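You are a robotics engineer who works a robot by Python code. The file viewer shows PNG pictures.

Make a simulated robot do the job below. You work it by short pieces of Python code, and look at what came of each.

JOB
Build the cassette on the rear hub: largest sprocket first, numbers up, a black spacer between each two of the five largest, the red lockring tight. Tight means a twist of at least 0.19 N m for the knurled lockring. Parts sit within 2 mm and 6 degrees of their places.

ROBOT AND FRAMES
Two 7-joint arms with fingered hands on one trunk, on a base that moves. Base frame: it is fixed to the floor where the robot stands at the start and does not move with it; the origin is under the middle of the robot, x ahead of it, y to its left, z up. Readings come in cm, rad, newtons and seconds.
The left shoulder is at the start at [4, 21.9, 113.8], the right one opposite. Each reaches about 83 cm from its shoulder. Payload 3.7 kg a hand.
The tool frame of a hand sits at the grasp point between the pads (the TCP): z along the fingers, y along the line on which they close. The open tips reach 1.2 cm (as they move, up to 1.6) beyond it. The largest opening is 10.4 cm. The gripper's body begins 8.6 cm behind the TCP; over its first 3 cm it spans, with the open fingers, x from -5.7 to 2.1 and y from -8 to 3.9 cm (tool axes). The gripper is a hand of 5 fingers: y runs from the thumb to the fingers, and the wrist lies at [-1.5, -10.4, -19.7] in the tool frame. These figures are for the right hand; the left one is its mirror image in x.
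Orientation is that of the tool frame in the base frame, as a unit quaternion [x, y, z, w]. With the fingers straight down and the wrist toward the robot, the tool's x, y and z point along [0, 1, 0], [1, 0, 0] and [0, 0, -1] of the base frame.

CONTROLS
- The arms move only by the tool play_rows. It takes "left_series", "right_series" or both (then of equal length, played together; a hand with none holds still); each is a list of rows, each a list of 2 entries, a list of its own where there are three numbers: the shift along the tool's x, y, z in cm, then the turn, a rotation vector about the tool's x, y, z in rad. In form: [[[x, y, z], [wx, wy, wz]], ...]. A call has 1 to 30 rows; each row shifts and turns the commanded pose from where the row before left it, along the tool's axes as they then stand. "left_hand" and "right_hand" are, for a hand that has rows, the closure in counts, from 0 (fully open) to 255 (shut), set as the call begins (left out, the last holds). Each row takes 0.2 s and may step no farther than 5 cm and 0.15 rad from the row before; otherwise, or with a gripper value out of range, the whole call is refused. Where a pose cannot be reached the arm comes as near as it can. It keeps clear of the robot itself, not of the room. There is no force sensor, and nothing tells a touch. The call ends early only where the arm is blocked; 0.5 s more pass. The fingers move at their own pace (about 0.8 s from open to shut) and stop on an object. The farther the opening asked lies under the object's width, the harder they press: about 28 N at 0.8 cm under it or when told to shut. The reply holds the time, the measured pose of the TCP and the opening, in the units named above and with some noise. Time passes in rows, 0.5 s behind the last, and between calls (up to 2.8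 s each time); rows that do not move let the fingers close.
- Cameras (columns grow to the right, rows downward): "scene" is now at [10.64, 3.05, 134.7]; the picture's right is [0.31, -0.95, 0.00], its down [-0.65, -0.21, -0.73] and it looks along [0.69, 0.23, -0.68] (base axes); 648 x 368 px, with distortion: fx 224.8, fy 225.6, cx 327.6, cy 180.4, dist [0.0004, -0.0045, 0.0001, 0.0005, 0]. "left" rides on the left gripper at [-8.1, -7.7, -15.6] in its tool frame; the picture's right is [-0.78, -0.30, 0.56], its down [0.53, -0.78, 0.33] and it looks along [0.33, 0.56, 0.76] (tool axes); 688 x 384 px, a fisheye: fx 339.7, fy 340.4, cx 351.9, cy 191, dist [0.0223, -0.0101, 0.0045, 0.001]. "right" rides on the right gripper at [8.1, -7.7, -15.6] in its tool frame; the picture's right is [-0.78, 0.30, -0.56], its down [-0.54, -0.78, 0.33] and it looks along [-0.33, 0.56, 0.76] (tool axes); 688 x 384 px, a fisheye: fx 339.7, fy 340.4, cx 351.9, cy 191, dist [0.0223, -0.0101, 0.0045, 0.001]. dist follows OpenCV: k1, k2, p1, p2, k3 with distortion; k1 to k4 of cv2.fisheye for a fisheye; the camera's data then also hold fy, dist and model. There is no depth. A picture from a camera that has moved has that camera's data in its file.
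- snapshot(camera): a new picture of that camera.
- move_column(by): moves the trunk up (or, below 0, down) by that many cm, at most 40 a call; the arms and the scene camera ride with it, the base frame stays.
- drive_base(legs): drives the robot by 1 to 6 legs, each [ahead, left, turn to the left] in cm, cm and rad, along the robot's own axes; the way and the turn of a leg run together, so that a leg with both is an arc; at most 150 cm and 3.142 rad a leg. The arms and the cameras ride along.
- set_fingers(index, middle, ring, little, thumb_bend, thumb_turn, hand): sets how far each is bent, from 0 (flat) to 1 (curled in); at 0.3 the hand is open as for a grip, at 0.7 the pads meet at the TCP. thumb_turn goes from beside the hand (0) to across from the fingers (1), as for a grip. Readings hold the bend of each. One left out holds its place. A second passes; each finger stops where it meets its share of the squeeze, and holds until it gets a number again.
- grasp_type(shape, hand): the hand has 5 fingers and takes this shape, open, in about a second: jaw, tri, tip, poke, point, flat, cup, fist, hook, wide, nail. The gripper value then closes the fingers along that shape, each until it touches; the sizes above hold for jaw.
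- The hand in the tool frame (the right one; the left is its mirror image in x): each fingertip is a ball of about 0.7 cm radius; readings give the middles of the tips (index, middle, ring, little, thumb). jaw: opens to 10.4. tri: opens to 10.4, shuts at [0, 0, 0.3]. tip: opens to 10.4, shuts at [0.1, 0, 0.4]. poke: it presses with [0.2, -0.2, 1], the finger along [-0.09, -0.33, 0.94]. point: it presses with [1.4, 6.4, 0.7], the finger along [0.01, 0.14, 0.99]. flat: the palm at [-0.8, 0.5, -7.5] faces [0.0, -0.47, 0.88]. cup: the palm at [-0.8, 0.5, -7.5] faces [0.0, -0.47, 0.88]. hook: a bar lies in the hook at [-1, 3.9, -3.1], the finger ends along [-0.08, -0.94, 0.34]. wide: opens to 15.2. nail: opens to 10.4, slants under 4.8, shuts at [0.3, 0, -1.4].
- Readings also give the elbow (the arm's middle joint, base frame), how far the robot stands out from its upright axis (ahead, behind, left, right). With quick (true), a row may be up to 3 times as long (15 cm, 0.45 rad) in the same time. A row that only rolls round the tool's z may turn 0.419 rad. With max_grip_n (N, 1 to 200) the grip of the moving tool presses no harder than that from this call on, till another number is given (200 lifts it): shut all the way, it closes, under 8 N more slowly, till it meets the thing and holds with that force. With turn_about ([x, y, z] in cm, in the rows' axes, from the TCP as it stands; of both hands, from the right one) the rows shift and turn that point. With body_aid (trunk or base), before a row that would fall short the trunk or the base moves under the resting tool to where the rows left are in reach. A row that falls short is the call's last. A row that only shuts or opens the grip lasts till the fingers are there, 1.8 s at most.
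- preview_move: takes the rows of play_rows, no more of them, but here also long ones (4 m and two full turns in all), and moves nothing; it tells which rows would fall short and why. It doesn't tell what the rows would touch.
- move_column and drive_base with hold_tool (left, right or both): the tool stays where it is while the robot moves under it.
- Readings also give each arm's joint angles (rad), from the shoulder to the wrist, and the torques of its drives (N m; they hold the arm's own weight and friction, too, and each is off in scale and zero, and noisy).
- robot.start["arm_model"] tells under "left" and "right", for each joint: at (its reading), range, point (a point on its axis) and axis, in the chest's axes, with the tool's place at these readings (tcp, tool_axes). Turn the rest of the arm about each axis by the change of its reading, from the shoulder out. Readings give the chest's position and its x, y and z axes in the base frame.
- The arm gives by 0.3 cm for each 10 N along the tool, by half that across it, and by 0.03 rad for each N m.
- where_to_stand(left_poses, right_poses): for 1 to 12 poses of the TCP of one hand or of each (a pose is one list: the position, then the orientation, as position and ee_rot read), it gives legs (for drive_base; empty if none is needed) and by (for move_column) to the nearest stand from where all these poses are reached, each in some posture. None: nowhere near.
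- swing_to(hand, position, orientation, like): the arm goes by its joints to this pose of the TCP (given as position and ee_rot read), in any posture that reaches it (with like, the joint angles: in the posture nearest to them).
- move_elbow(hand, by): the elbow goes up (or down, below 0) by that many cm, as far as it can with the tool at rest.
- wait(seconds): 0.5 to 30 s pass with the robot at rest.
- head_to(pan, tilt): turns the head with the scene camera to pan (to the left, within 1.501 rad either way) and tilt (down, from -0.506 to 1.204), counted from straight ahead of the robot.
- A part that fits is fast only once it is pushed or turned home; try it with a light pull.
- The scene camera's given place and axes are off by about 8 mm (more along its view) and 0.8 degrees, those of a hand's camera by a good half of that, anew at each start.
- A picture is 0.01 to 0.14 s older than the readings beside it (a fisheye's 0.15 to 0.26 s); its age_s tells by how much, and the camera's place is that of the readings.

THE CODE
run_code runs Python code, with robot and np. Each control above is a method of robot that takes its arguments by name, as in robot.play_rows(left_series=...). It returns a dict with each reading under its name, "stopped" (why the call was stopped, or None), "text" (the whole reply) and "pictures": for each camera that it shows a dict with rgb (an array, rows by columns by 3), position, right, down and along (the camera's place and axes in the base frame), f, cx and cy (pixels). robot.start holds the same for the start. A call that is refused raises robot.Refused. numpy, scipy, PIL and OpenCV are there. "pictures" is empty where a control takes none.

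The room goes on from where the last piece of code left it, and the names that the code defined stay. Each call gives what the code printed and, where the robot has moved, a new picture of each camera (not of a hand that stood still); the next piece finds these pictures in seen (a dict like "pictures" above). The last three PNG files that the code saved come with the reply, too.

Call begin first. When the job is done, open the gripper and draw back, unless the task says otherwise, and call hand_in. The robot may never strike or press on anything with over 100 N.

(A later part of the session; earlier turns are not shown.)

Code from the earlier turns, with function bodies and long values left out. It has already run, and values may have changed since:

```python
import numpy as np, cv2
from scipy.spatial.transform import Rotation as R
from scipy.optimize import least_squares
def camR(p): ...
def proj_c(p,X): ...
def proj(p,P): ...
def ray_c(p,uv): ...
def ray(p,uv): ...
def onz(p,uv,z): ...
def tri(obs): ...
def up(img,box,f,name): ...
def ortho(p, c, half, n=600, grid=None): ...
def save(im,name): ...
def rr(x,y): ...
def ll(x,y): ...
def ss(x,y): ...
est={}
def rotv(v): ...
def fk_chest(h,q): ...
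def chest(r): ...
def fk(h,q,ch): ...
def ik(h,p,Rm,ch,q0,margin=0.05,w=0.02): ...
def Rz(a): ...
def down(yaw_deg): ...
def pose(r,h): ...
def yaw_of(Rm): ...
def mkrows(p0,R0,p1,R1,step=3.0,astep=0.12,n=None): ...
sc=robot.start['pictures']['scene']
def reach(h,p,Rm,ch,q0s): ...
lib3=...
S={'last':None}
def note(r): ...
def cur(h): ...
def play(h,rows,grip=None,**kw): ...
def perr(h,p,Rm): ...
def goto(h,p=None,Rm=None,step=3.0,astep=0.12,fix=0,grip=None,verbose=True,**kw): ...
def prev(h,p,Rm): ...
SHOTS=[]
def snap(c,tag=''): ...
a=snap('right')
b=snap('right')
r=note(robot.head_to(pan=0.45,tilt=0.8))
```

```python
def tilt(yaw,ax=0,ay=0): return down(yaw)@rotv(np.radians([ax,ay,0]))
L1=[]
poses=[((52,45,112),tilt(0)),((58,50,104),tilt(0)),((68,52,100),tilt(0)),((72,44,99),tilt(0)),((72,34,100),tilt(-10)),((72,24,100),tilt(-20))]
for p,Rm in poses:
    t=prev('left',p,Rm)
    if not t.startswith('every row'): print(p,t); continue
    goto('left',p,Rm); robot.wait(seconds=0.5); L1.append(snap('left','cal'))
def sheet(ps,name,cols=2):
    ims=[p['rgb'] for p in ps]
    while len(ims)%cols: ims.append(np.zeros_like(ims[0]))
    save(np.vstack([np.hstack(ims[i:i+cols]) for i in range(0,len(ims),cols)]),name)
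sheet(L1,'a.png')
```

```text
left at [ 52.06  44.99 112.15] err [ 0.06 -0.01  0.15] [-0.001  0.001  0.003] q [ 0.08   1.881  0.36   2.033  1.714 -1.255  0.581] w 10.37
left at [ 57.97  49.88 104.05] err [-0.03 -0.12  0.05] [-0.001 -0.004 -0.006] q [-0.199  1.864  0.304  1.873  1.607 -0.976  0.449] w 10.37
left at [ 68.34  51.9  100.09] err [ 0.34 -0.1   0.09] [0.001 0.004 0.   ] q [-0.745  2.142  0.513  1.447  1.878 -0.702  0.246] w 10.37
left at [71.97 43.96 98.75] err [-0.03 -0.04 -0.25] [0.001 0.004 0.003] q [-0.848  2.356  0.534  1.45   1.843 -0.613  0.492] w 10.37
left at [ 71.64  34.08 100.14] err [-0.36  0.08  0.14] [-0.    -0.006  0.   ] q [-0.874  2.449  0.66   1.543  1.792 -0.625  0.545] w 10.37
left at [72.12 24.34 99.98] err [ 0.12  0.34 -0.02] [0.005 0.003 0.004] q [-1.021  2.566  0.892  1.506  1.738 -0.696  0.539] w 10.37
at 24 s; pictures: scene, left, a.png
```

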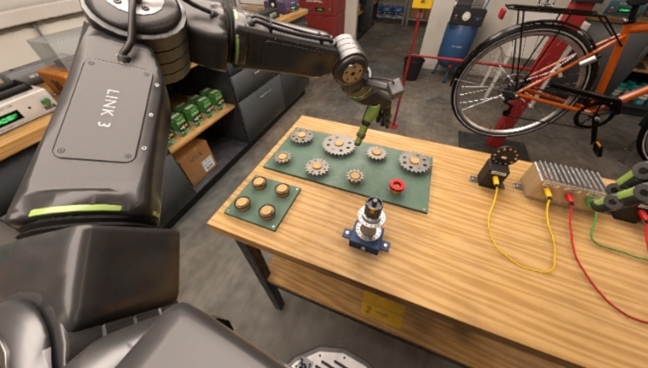

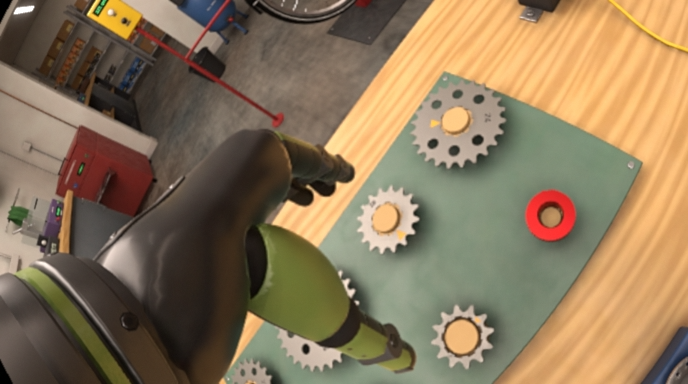

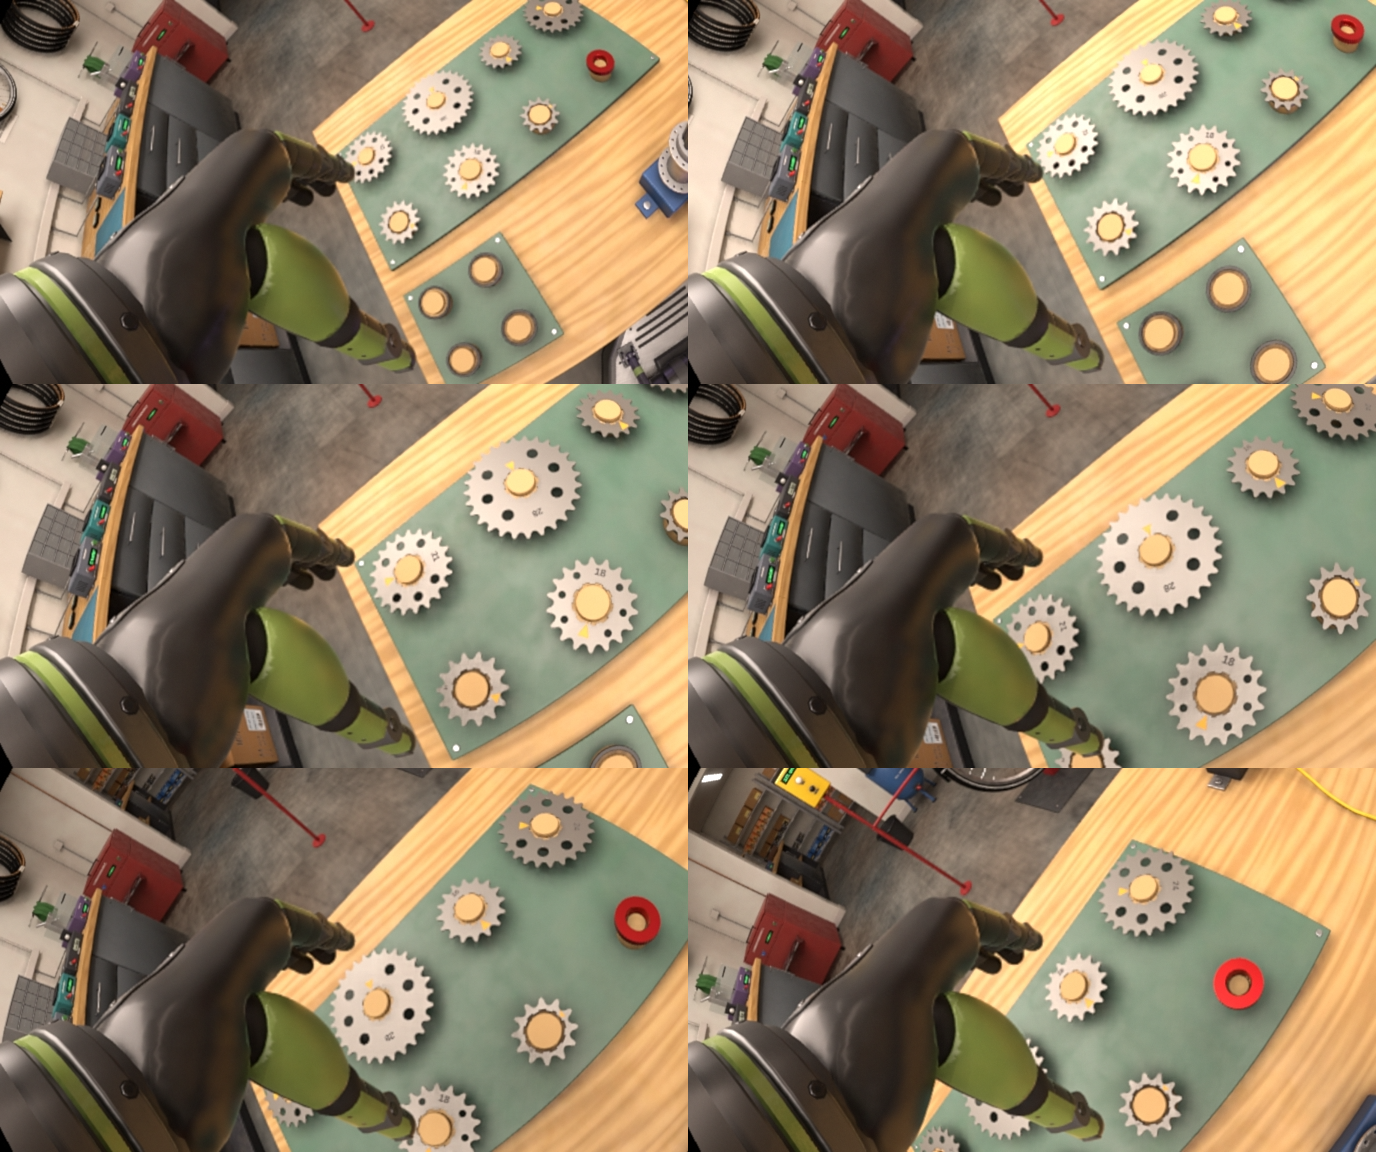

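```python
L2=[]
poses=[((74,30,102),tilt(30)),((70,38,102),tilt(55)),((68,40,104),tilt(20,-20,0)),((66,42,104),tilt(0,-20,-25)),((64,38,106),tilt(-35,0,-10)),((62,36,108),tilt(-60)),((62,38,110),tilt(-30,15,15)),((58,44,102),tilt(-20,0,0))]
for p,Rm in poses:
    t=prev('left',p,Rm)
    if not t.startswith('every row'): print(p,t); continue
    goto('left',p,Rm); r=note(robot.wait(seconds=0.5)); print('   ',cur('left')[0],r['left_elbow'],r['chest position']); L2.append(snap('left','cal'))
sheet(L2,'a.png')
```

```text
(74, 30, 102) left hand would fall short: row 6 (row 6: joint 1, 2 at its end (1 is at the shoulder); short by 1.0 cm and 0.14 rad; another posture of the arm reaches the last pose; with body_aid the robot looks for a place from which the rows are in reach)
left fingertips at the last pose, as now bent (base frame): [[79.3, 32.2, 101.5], [78.5, 33.7, 101.4], [77.7, 35.2, 101.8], [76.7, 36.4, 103.7], [68.8, 26.9, 101.6]]
left at [ 69.75  38.06 101.57] err [-0.25  0.06 -0.43] [-0.001  0.003 -0.   ] q [-0.937  2.569  0.815  1.511  1.477 -1.356  1.778] w 10.37
    [ 69.76  38.1  101.6 ] [38.52, 46.17, 129.06] [12.09, 8.0, 113.81]
left at [ 68.16  39.68 104.04] err [ 0.16 -0.32  0.04] [ 0.    -0.006 -0.001] q [-0.752  2.239  0.691  1.981  0.855 -1.037  1.648] w 10.37
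    [ 68.15  39.72 104.  ] [31.02, 53.96, 128.06] [12.02, 8.21, 113.98]
left at [ 65.93  42.08 104.01] err [-0.07  0.08  0.01] [-0.005  0.002 -0.009] q [-0.614  1.819  0.555  1.85   1.595 -0.377  0.663] w 10.37
    [ 65.92  42.1  103.98] [22.52, 60.59, 120.24] [11.99, 8.26, 113.98]
left at [ 64.28  37.66 106.1 ] err [ 0.28 -0.34  0.1 ] [ 0.003 -0.001 -0.   ] q [-0.831  2.138  0.862  1.497  2.299 -0.972 -0.319] w 10.37
    [ 64.27  37.95 106.19] [30.11, 56.02, 125.1] [12.04, 8.14, 113.89]
left at [ 61.77  36.   108.02] err [-0.23  0.    0.02] [ 0.001  0.004 -0.004] q [-0.848  2.147  0.974  1.518  2.346 -1.121 -0.721] w 10.37
    [ 61.81  35.99 108.  ] [30.52, 55.72, 125.24] [12.04, 8.14, 113.89]
left at [ 62.07  37.89 110.08] err [ 0.07 -0.11  0.08] [-0.003 -0.002 -0.002] q [-0.592  2.36   0.737  1.663  1.925 -1.121  0.033] w 10.37
    [ 62.09  37.94 110.  ] [29.9, 51.58, 132.29] [12.11, 8.05, 113.86]
left at [ 57.89  43.98 102.03] err [-0.11 -0.02  0.03] [ 0.002 -0.003  0.004] q [-0.475  1.841  0.567  1.908  1.726 -0.92   0.154] w 10.37
    [ 57.89  44.   102.03] [21.53, 60.23, 121.25] [11.96, 8.07, 113.75]
at 39 s; pictures: scene, left, a.png
```

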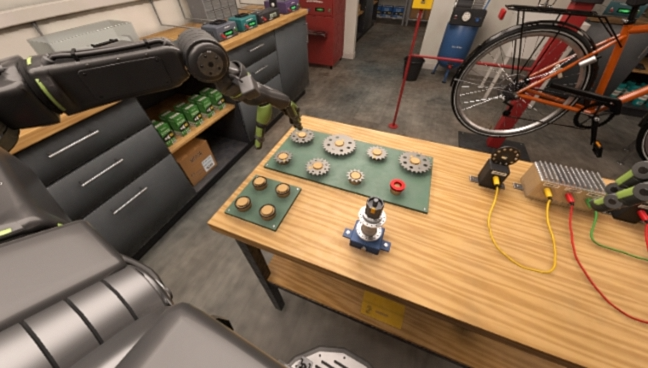

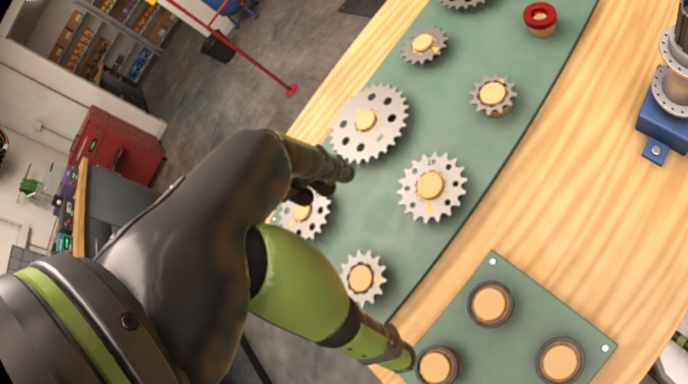

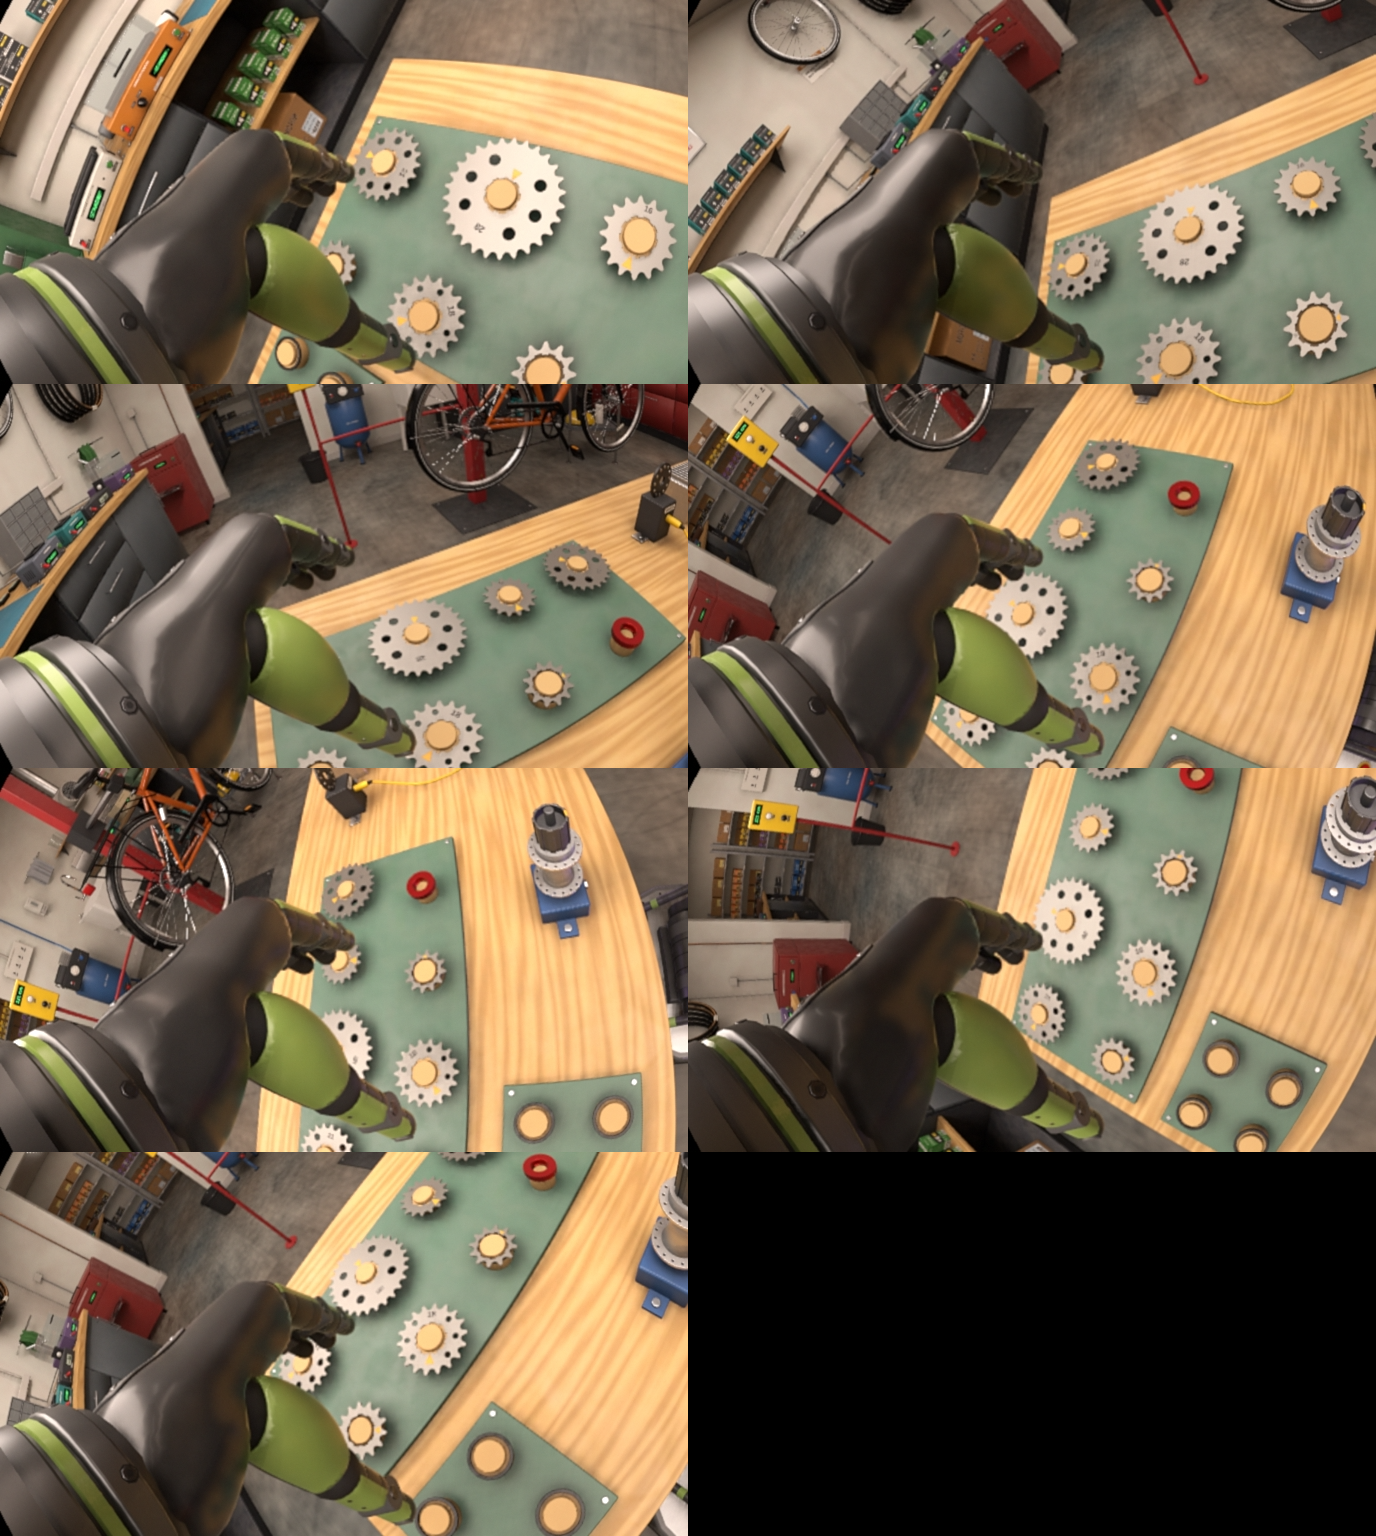

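```python
LC=L1+L2
names={'big':28,'2nd':24,'21':21,'m18':18,'15':15,'13':13,'11':11}
C0={v:est[k].copy() for k,v in names.items()}
def hand_mask_left():
    m=np.zeros((384,688),np.uint8)
    cv2.fillPoly(m,[np.array([(0,255),(85,250),(150,185),(215,135),(265,122),(325,140),(360,165),(358,185),(330,202),(300,210),(300,228),(340,270),(362,305),(400,322),(420,355),(412,378),(380,375),(330,352),(280,332),(250,320),(240,384),(0,384)],np.int32)],1)
    return m
HM={'left':hand_mask_left()}
mr=np.zeros((384,688),np.uint8)
cv2.fillPoly(mr,[np.array([(688,240),(630,240),(570,190),(490,125),(450,113),(380,138),(348,162),(352,180),(380,198),(405,207),(425,205),(425,215),(375,260),(355,298),(305,325),(286,360),(295,382),(380,360),(470,320),(490,384),(688,384)],np.int32)],1)
HM['right']=mr
def visible(p,c,rad):
    a=np.linspace(0,2*np.pi,24); uv=proj(p,np.r_[c+rad*np.c_[np.cos(a),np.sin(a),0*a],[c]])
    H,W=p['rgb'].shape[:2]
    if (uv[:,0]<1).any() or (uv[:,0]>W-2).any() or (uv[:,1]<1).any() or (uv[:,1]>H-2).any(): return False
    if p['cam'] in HM and HM[p['cam']][uv[:,1].astype(int),uv[:,0].astype(int)].any(): return False
    return True
ims=[]
for n,c in C0.items():
    c=c.copy(); c[2]=89.5
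    cand=[p for p in LC if visible(p,c,n*0.2)]
    cand.sort(key=lambda p:np.linalg.norm(p['position']-c))
    print(n,[p['id'] for p in cand])
    ims.append(ortho(cand[0],c,6.5,400))
ims.append(ortho(L1[5],np.array([66.9,14.2,90]),6.5,400))
save(np.vstack([np.hstack(ims[:4]),np.hstack(ims[4:])]),'a.png')
```

```text
28 [5, 8, 4, 9, 10, 3, 2]
24 [7, 6, 10, 11, 12]
21 [4, 9, 13]
18 [5, 4, 14, 3, 11, 12, 13, 2]
15 [8, 6, 7, 5, 9, 4, 10, 11, 13, 14, 2]
13 [4, 3, 13, 2]
11 [6, 7, 9, 10, 14, 11, 3, 13, 12, 2]
at 39 s; pictures: a.png
```

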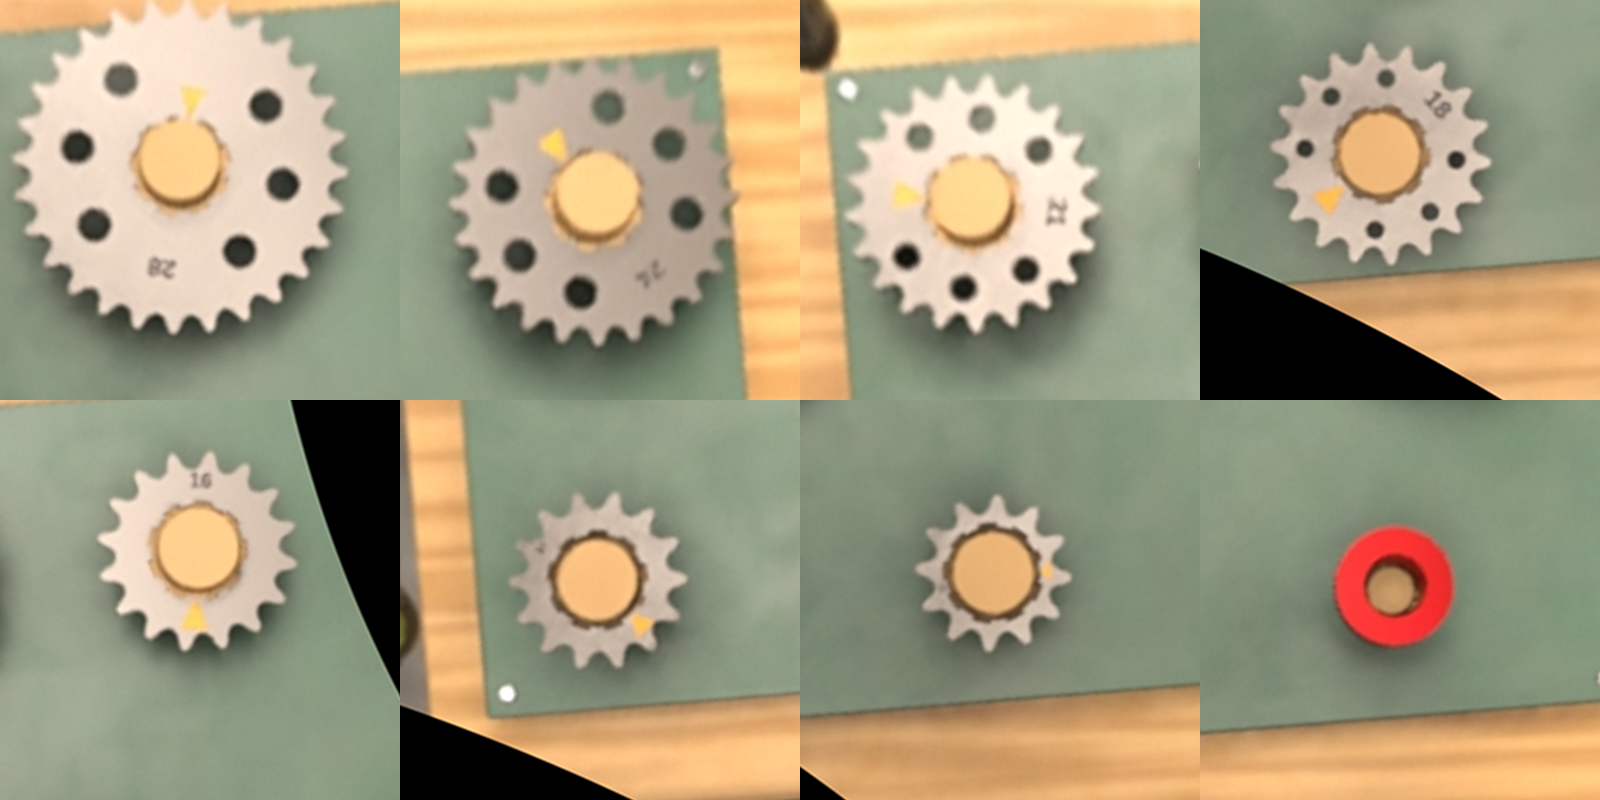

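```python
lib4=r'''
from scipy import ndimage as ndi
CAL={}
def fixed(p):
    x=CAL.get(p['cam'])
    if x is None: return p
    q=dict(p); Rc=camR(p); q['position']=p['position']+Rc@x[:3]; Rn=Rc@rotv(x[3:6])
    q['right'],q['down'],q['along']=Rn.T; 
    if len(x)>6: q['f']=p['f']*(1+x[6]); q['fy']=p['fy']*(1+x[6]); q['cx']=p['cx']+x[7]; q['cy']=p['cy']+x[8]
    return q
def o2w(c,half,n,u,v):
    return np.array([c[0]-((v+.5)/n*2*half-half),c[1]-((u+.5)/n*2*half-half),c[2]])
def blob(p,c,half,score,thr,area,n=120,tol=0.35):
    im=ortho(p,c,half,n).astype(np.float32); s=score(im)
    t=thr(s) if callable(thr) else thr
    lab,k=ndi.label(s>t); best=None; px=(2*half/n)**2
    for i in range(1,k+1):
        m=ndi.binary_fill_holes(lab==i); a=m.sum()*px
        if m[0].any() or m[-1].any() or m[:,0].any() or m[:,-1].any(): continue
        if abs(np.log(a/area))>tol: continue
        v,u=ndi.center_of_mass(m); d=np.hypot(u-n/2,v-n/2)
        if best is None or d<best[0]: best=(d,o2w(c,half,n,u,v),a)
    return best
'''
open('lib4.py','w').write(lib4); exec(lib4)
pegs={'p28':C0[28],'p24':C0[24],'p21':C0[21],'p18':C0[18],'p16':C0[15],'p14':C0[13],'p12':C0[11],'s1':est['sp1'],'s2':est['sp2'],'s3':est['sp3'],'s4':est['sp4']}
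pegs={k:np.array([v[0],v[1],89.0]) for k,v in pegs.items()}
def wood(im): return (im[...,0]-im[...,2])/(im.sum(2)/3+10)*np.clip((im[...,0]-120)/80,0,1)
def pegtop(p,c):
    n=160;half=3.4
    im=ortho(p,c,half,n).astype(np.float32); s=wood(im)
    # hough-like: disc of radius 1.45
    t=(np.arange(81)-40)*2*half/n; rr_=np.hypot(*np.meshgrid(t,t))
    k=(rr_<1.35).astype(np.float32); k/=k.sum()
    g=im[...,0]*(s>0.25)
    m=cv2.filter2D(g,-1,k)
    m[:35]=0;m[-35:]=0;m[:,:35]=0;m[:,-35:]=0
    v,u=np.unravel_index(m.argmax(),m.shape)
    return o2w(c,half,n,u,v),m.max()
def BA(obs,X0,cams,verbose=True,free_intr=False,loss='soft_l1'):
    keys=sorted({k for _,k,_ in obs}); nc=9 if free_intr else 6
    def unpack(x):
        for i,c in enumerate(cams): CAL[c]=x[nc*i:nc*i+nc]
        return {k:x[nc*len(cams)+3*i:nc*len(cams)+3*i+3] for i,k in enumerate(keys)}
    byimg={}
    for p,k,uv in obs: byimg.setdefault(p['id'],[p,[],[]]); byimg[p['id']][1].append(k); byimg[p['id']][2].append(uv)
    def f(x):
        X=unpack(x); out=[]
        for p,ks,uv in byimg.values(): out.append((proj(fixed(p),[X[k] for k in ks])-np.array(uv)).ravel())
        return np.concatenate(out)
    x0=np.concatenate([np.r_[CAL.get(c,np.zeros(6)),0,0,0][:nc] for c in cams]+[X0[k] for k in keys])
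    s=least_squares(f,x0,loss=loss,f_scale=0.5,x_scale='jac'); X=unpack(s.x); res=f(s.x).reshape(-1,2)
    if verbose:
        print('rms',np.sqrt((res**2).mean()),'median',np.median(np.linalg.norm(res,axis=1)),{c:CAL[c] for c in cams}); i=0
        for p,ks,uv in byimg.values():
            e=res[i:i+len(ks)]; i+=len(ks); print('  ',p['id'],len(ks),'mean',e.mean(0).round(2),'sd',e.std(0).round(2))
    return X
X=dict(pegs)
for it in range(2):
    obs=[]
    for p in LC:
        q=fixed(p)
        for k,c in X.items():
            if visible(q,c,2.2):
                w,sc_=pegtop(q,c)
                if sc_>170: obs.append((p,k,proj(q,w)[0]))
    cnt={k:sum(o[1]==k for o in obs) for k in X}; obs=[o for o in obs if cnt[o[1]]>=2]
    X.update(BA(obs,X,['left'],verbose=it==1))
for k in X: print(k,X[k],cnt[k])
```

```text
rms 0.548422959762503 median 0.5282624029856475 {'left': array([-0.319, -0.161, -0.017, -0.005, -0.004, -0.006])}
   2 8 mean [0.03 0.28] sd [0.14 0.12]
   3 8 mean [ 0.13 -0.27] sd [0.33 0.21]
   4 5 mean [0.55 0.54] sd [0.47 0.41]
   5 4 mean [-0.76 -0.69] sd [0.19 0.24]
   6 4 mean [0.69 0.96] sd [0.15 0.34]
   7 3 mean [-0.02 -0.2 ] sd [0.13 0.19]
   8 4 mean [-1.06 -0.21] sd [0.42 0.09]
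   9 4 mean [ 0.29 -0.39] sd [0.35 0.17]
   10 4 mean [ 0.33 -0.26] sd [0.19 0.1 ]
   11 5 mean [-0.27  1.01] sd [0.06 0.17]
   12 5 mean [-0.39 -0.12] sd [0.28 0.11]
   13 9 mean [-0.21 -0.4 ] sd [0.22 0.37]
   14 5 mean [0.52 0.61] sd [0.25 0.28]
p28 [79.165 36.785 87.969] 11
p24 [81.432 11.805 87.838] 5
p21 [77.964 50.83  87.829] 5
p18 [65.853 38.096 88.176] 8
p16 [80.286 23.832 87.941] 12
p14 [64.907 50.078 87.908] 4
p12 [66.952 26.164 88.   ] 11
s1 [52.831 50.071 87.727] 4
s2 [53.415 42.477 88.274] 5
s3 [43.938 47.837 89.   ] 1
s4 [45.477 41.729 88.429] 3
at 39 s; pictures: none, as the robot has not moved
```

```python
L3=[]
poses=[((55,53,98),tilt(0)),((54,48,97),tilt(-10)),((52,38,111),tilt(-20)),((52,27,112),tilt(-10)),((55,25,111),tilt(0)),((48,22,111),tilt(0)),((48,18,112),tilt(-45)),((50,17,112),tilt(-90)),((48,20,112),tilt(40))]
for i,(p,Rm) in enumerate(poses):
    t=prev('left',p,Rm)
    if not t.startswith('every row'): print(p,t); continue
    r=goto('left',p,Rm); print('    ',r.get("left joints allow a turn about the tool's z of"), r['left_elbow']); r=note(robot.wait(seconds=1)); L3.append(snap('left','hub'))
sheet(L3,'a.png')
```

```text
left at [55.02 53.2  97.64] err [ 0.02  0.2  -0.36] [-0.007  0.001  0.   ] q [-0.319  1.475  0.515  1.929  1.354 -1.168  0.333] w 10.37
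     [2.967, -2.967] [16.82, 61.67, 111.34]
left at [54.14 47.86 96.96] err [ 0.14 -0.14 -0.04] [0.004 0.001 0.003] q [-0.323  1.515  0.459  2.046  1.396 -1.098  0.309] w 10.37
     [3.142, -2.793] [17.04, 61.6, 112.28]
left at [ 52.06  37.71 110.95] err [ 0.06 -0.29 -0.05] [ 0.001 -0.002 -0.002] q [-0.243  1.876  0.681  2.093  1.817 -1.162  0.38 ] w 10.37
     [2.618, -2.443] [19.99, 59.94, 123.81]
left at [ 52.02  27.12 112.02] err [0.02 0.12 0.02] [0.    0.    0.003] q [-0.318  2.274  0.782  2.183  1.792 -1.026  0.955] w 10.37
     [2.618, -1.222] [23.85, 53.24, 133.84]
left at [ 54.94  25.1  110.98] err [-0.06  0.1  -0.02] [ 0.004 -0.004  0.   ] q [-0.431  2.423  0.829  2.122  1.696 -1.051  1.227] w 10.37
     [2.443, -0.873] [27.39, 49.85, 135.8]
left at [ 47.89  21.81 111.29] err [-0.11 -0.19  0.29] [ 0.004  0.004 -0.003] q [-0.36   2.424  0.972  2.309  1.766 -1.15   1.415] w 10.37
     [2.793, -0.524] [25.84, 49.52, 136.87]
left at [ 47.64  18.36 111.99] err [-0.36  0.36 -0.01] [ 0.001 -0.002  0.003] q [-0.585  2.271  1.134  2.201  1.972 -0.942  0.49 ] w 10.37
     [1.745, -1.047] [28.53, 53.09, 131.61]
left at [ 50.22  16.76 111.98] err [ 0.22 -0.24 -0.02] [-0.     0.002 -0.004] q [-0.967  2.351  1.386  1.843  2.389 -1.147 -0.586] w 10.37
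     [0.698, -1.571] [35.79, 51.5, 127.28]
(48, 20, 112) left hand would fall short: row 15, 16 (row 15: joint 2 at its end (1 is at the shoulder); short by 0.2 cm and 0.07 rad; another posture of the arm reaches the last pose; with body_aid the robot looks for a place from which the rows are in reach)
left fingertips at the last pose, as now bent (base frame): [[52.7, 23.2, 111.7], [51.7, 24.5, 111.6], [50.7, 25.9, 111.9], [49.5, 26.9, 113.8], [43.3, 16.1, 111.7]]
at 60 s; pictures: scene, left, a.png
```

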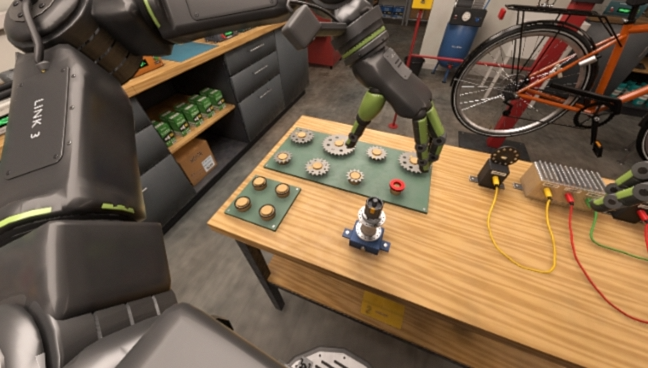

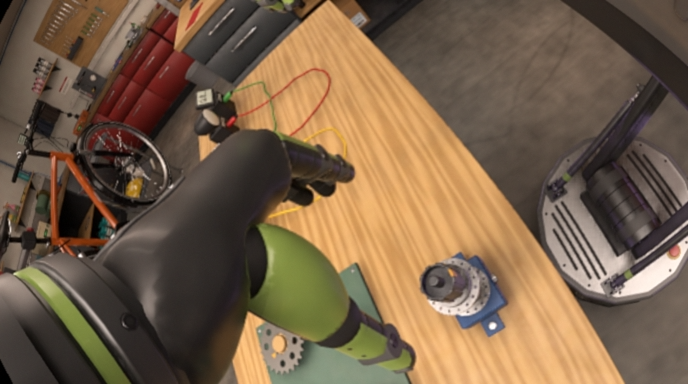

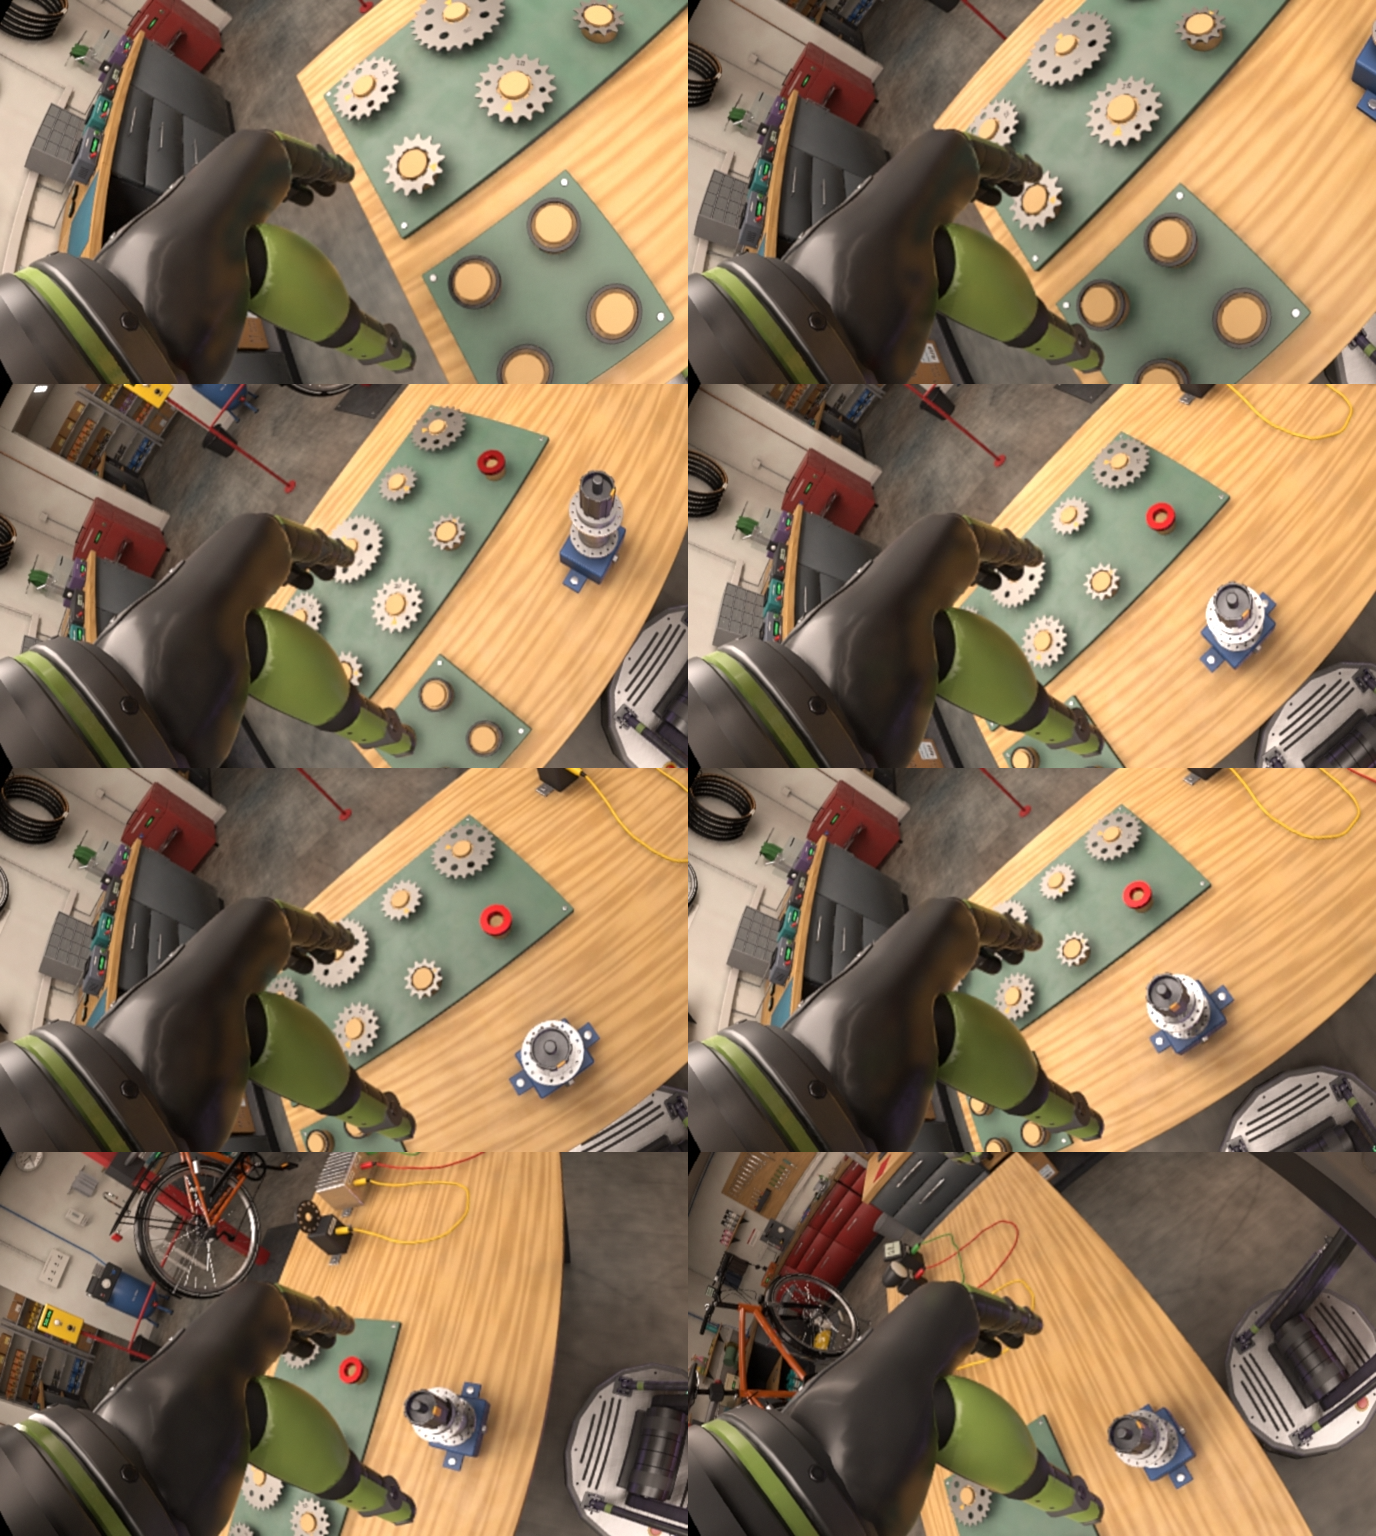

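```python
def crop(p,P,r,f):
    u,v=proj(fixed(p) if not p.get('loc') else p,P)[0]; u=int(round(u)); v=int(round(v))
    im=cv2.copyMakeBorder(p['rgb'],r,r,r,r,cv2.BORDER_CONSTANT)
    return cv2.resize(im[v:v+2*r,u:u+2*r],None,fx=f,fy=f,interpolation=cv2.INTER_CUBIC),(u-r,v-r)
def gam(im,g=0.6): return (255*(im/255.)**g).astype(np.uint8)
cs=[crop(p,[48,17.3,100.5],40,6) for p in L3[2:]]
print([c[1] for c in cs])
save(gam(np.vstack([np.hstack([c[0] for c in cs[:3]]),np.hstack([c[0] for c in cs[3:]])]),0.75),'a.png')
cs2=[crop(L3[0],X[k],40,6)[0] for k in ['s1','s2','s4']]+[crop(SHOTS[8],X['s1'],40,6)[0],crop(SHOTS[10],[68,14,88],40,6)[0],crop(SHOTS[14],[68,14,88],40,6)[0]]
save(np.vstack([np.hstack(cs2[:3]),np.hstack(cs2[3:])]),'b.png')
```

```text
[(576, 72), (513, 201), (514, 270), (437, 209), (393, 227), (417, 234)]
at 60 s; pictures: a.png, b.png
```

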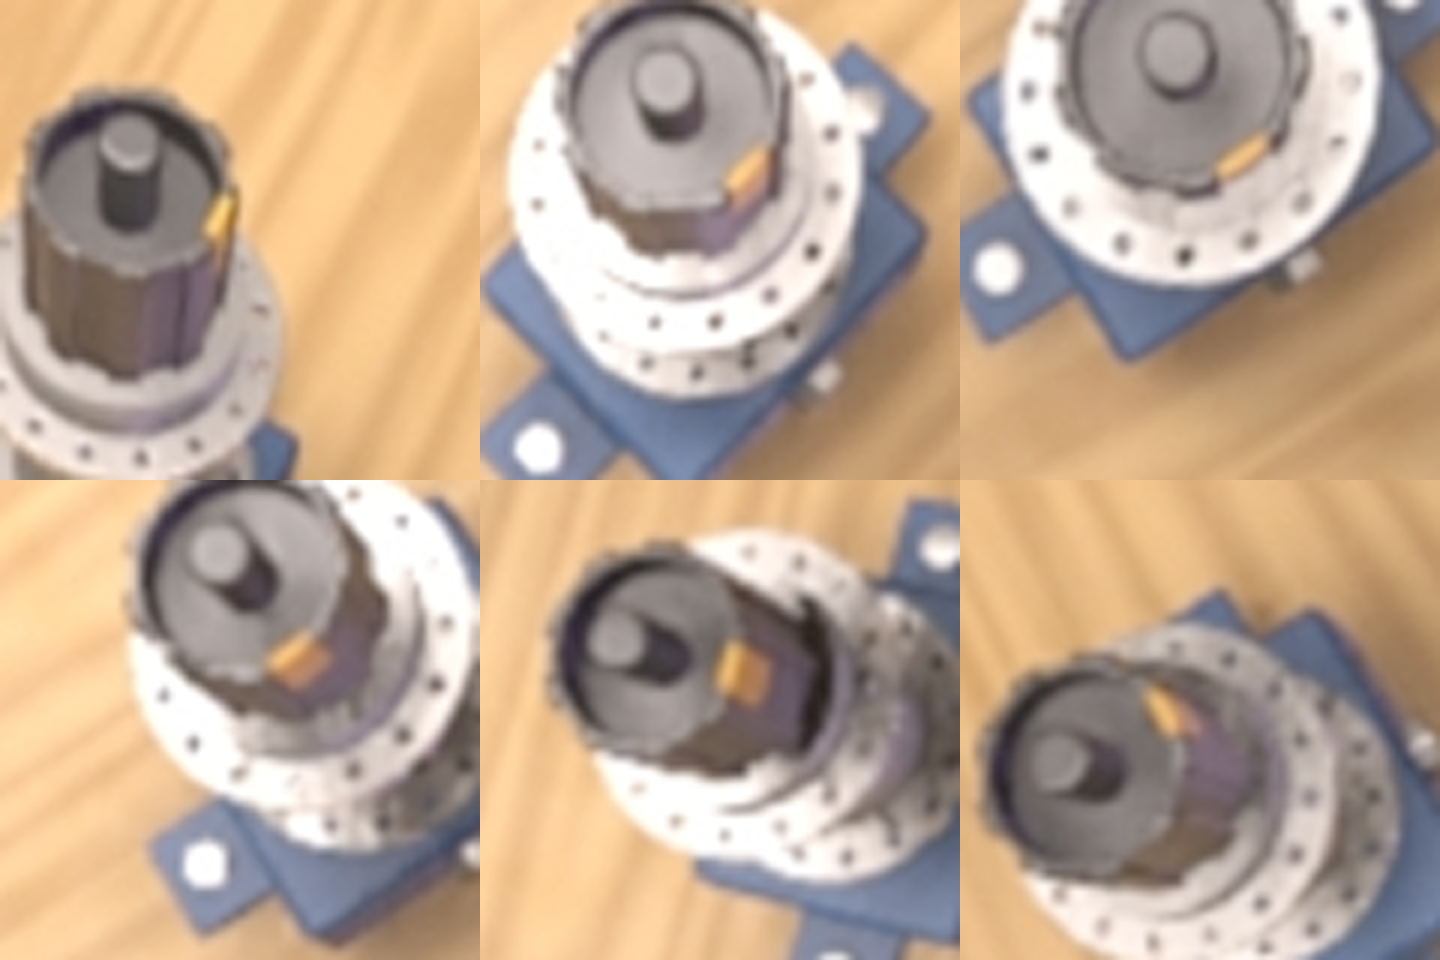

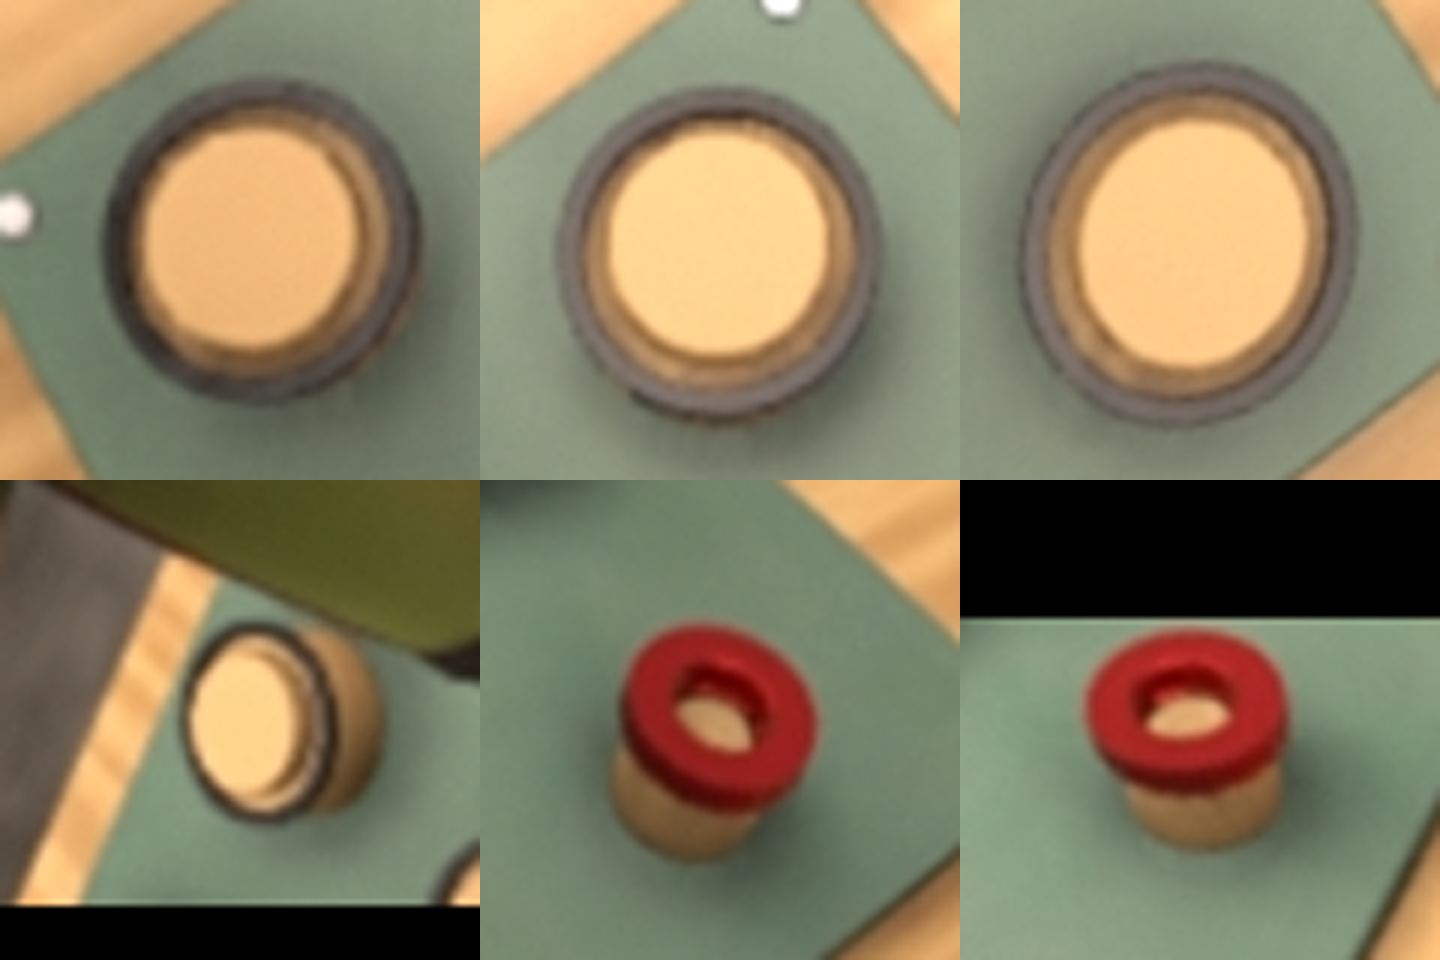

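```python
ALL=LC+L3
gray=lambda im: im.mean(2)
ZS=87.45
F={}  # name -> (pos, kind, radius)
for n,pid in [(28,8),(24,7),(21,4),(18,5)]:
    q=fixed(SHOTS[pid]); c=X['p%d'%n].copy(); c[2]=ZS; half=6.5; N=520
    im=ortho(q,c,half,N).astype(np.float32)
    s=im[...,0]; 
    t=(np.arange(N)+.5)/N*2*half-half; rr_=np.hypot(*np.meshgrid(t,t))
    ref=np.median(s[(rr_>1.9)&(rr_<n*0.18)])
    lab,k=ndi.label((s<ref*0.78))
    j=0
    for i in range(1,k+1):
        m=lab==i; a=m.sum()*(2*half/N)**2
        if 0.15<a<1.6:
            v,u=ndi.center_of_mass(m); w=o2w(c,half,N,u,v); d=w-c
            sp=np.sqrt(((np.argwhere(m)-[v,u])**2).sum(1).mean())*(2*half/N)/np.sqrt(a/np.pi/2)
            if sp<1.08 and 2.1<np.hypot(*d[:2])<n*0.17:
                F['h%d_%d'%(n,j)]=[w,'dark',np.sqrt(a/np.pi)]; j+=1; print(n,np.hypot(*d[:2]).round(2),np.degrees(np.arctan2(d[1],d[0])).round(1),np.sqrt(a/np.pi).round(2))
# screws
def T(*o): return tri([(fixed(SHOTS[i]),np.array(uv,float)) for i,uv in o])
scr={'w1':T((4,(456,364)),(15,(404,225)),(2,(393,262))),'w2':T((4,(361,179)),(15,(328,94)),(8,(380,123))),'w3':T((7,(445,79)),(6,(531,24)),(12,(327,110))),'w4':T((7,(631,165)),(10,(678,252)),(19,(564,141))),
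'w5':T((15,(564,182)),(4,(629,335)),(14,(492,261))),'w6':T((15,(433,278)),(3,(438,325)),(2,(410,298))),'w7':T((15,(660,317)),(14,(605,348)),(2,(554,331))),
'b1':T((19,(520,315)),(17,(574,197)),(14,(655,150))),'b2':T((19,(587,267)),(21,(470,240)),(20,(534,228)))}
for k,v in scr.items(): print(k,v); F[k]=[v[0],'bright',0.3 if k[0]=='w' else 0.45]
```

```text
28 3.64 33.4 0.61
28 3.8 -55.9 0.61
28 3.59 79.4 0.62
28 3.82 -99.3 0.61
28 3.59 125.9 0.62
28 3.74 -143.2 0.62
24 3.25 -7.4 0.59
24 3.22 -53.3 0.61
24 3.34 83.4 0.59
24 3.26 -99.3 0.62
24 3.37 127.6 0.59
24 3.38 171.4 0.61
21 3.09 -6.4 0.46
21 3.03 37.6 0.48
21 3.08 -50.5 0.48
21 2.91 129.1 0.53
21 3.0 -139.4 0.51
21 2.95 175.2 0.52
18 2.66 -4.1 0.34
18 2.66 41.3 0.35
18 2.67 86.9 0.35
18 2.71 -94.4 0.34
18 2.73 -139.0 0.33
18 2.72 176.7 0.33
w1 (array([60.918, 53.773, 85.932]), [array([ 0.2, -0. ]), array([0.3, 0.4]), array([-0.4, -0.3])])
w2 (array([83.151, 55.78 , 85.778]), [array([1.1, 0.2]), array([1.4, 0.4]), array([-1.5, -2. ])])
w3 (array([86.709,  8.071, 86.541]), [array([-0.8,  0.2]), array([ 1.7, -1.3]), array([0. , 1.1])])
w4 (array([65.15 ,  5.687, 85.803]), [array([-0.7,  0.4]), array([0.4, 0.1]), array([ 0.2, -0.2])])
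w5 (array([56.413, 39.627, 85.844]), [array([-0.5,  0. ]), array([0.2, 0. ]), array([ 0.3, -0.1])])
w6 (array([55.144, 53.328, 85.845]), [array([-0.2,  0.2]), array([0.1, 0.2]), array([ 0.1, -0.3])])
w7 (array([43.126, 38.428, 85.758]), [array([ 0.1, -0.2]), array([-0.2, -0.2]), array([0. , 0.3])])
b1 (array([49.83 , 21.308, 85.684]), [array([-0.3, -0.4]), array([-0.2, -0.7]), array([0.7, 1.2])])
b2 (array([50.804, 11.936, 84.899]), [array([-0.7, -0.4]), array([-0.1, -1.4]), array([-0.2,  1.6])])
at 60 s; pictures: none, as the robot has not moved
```

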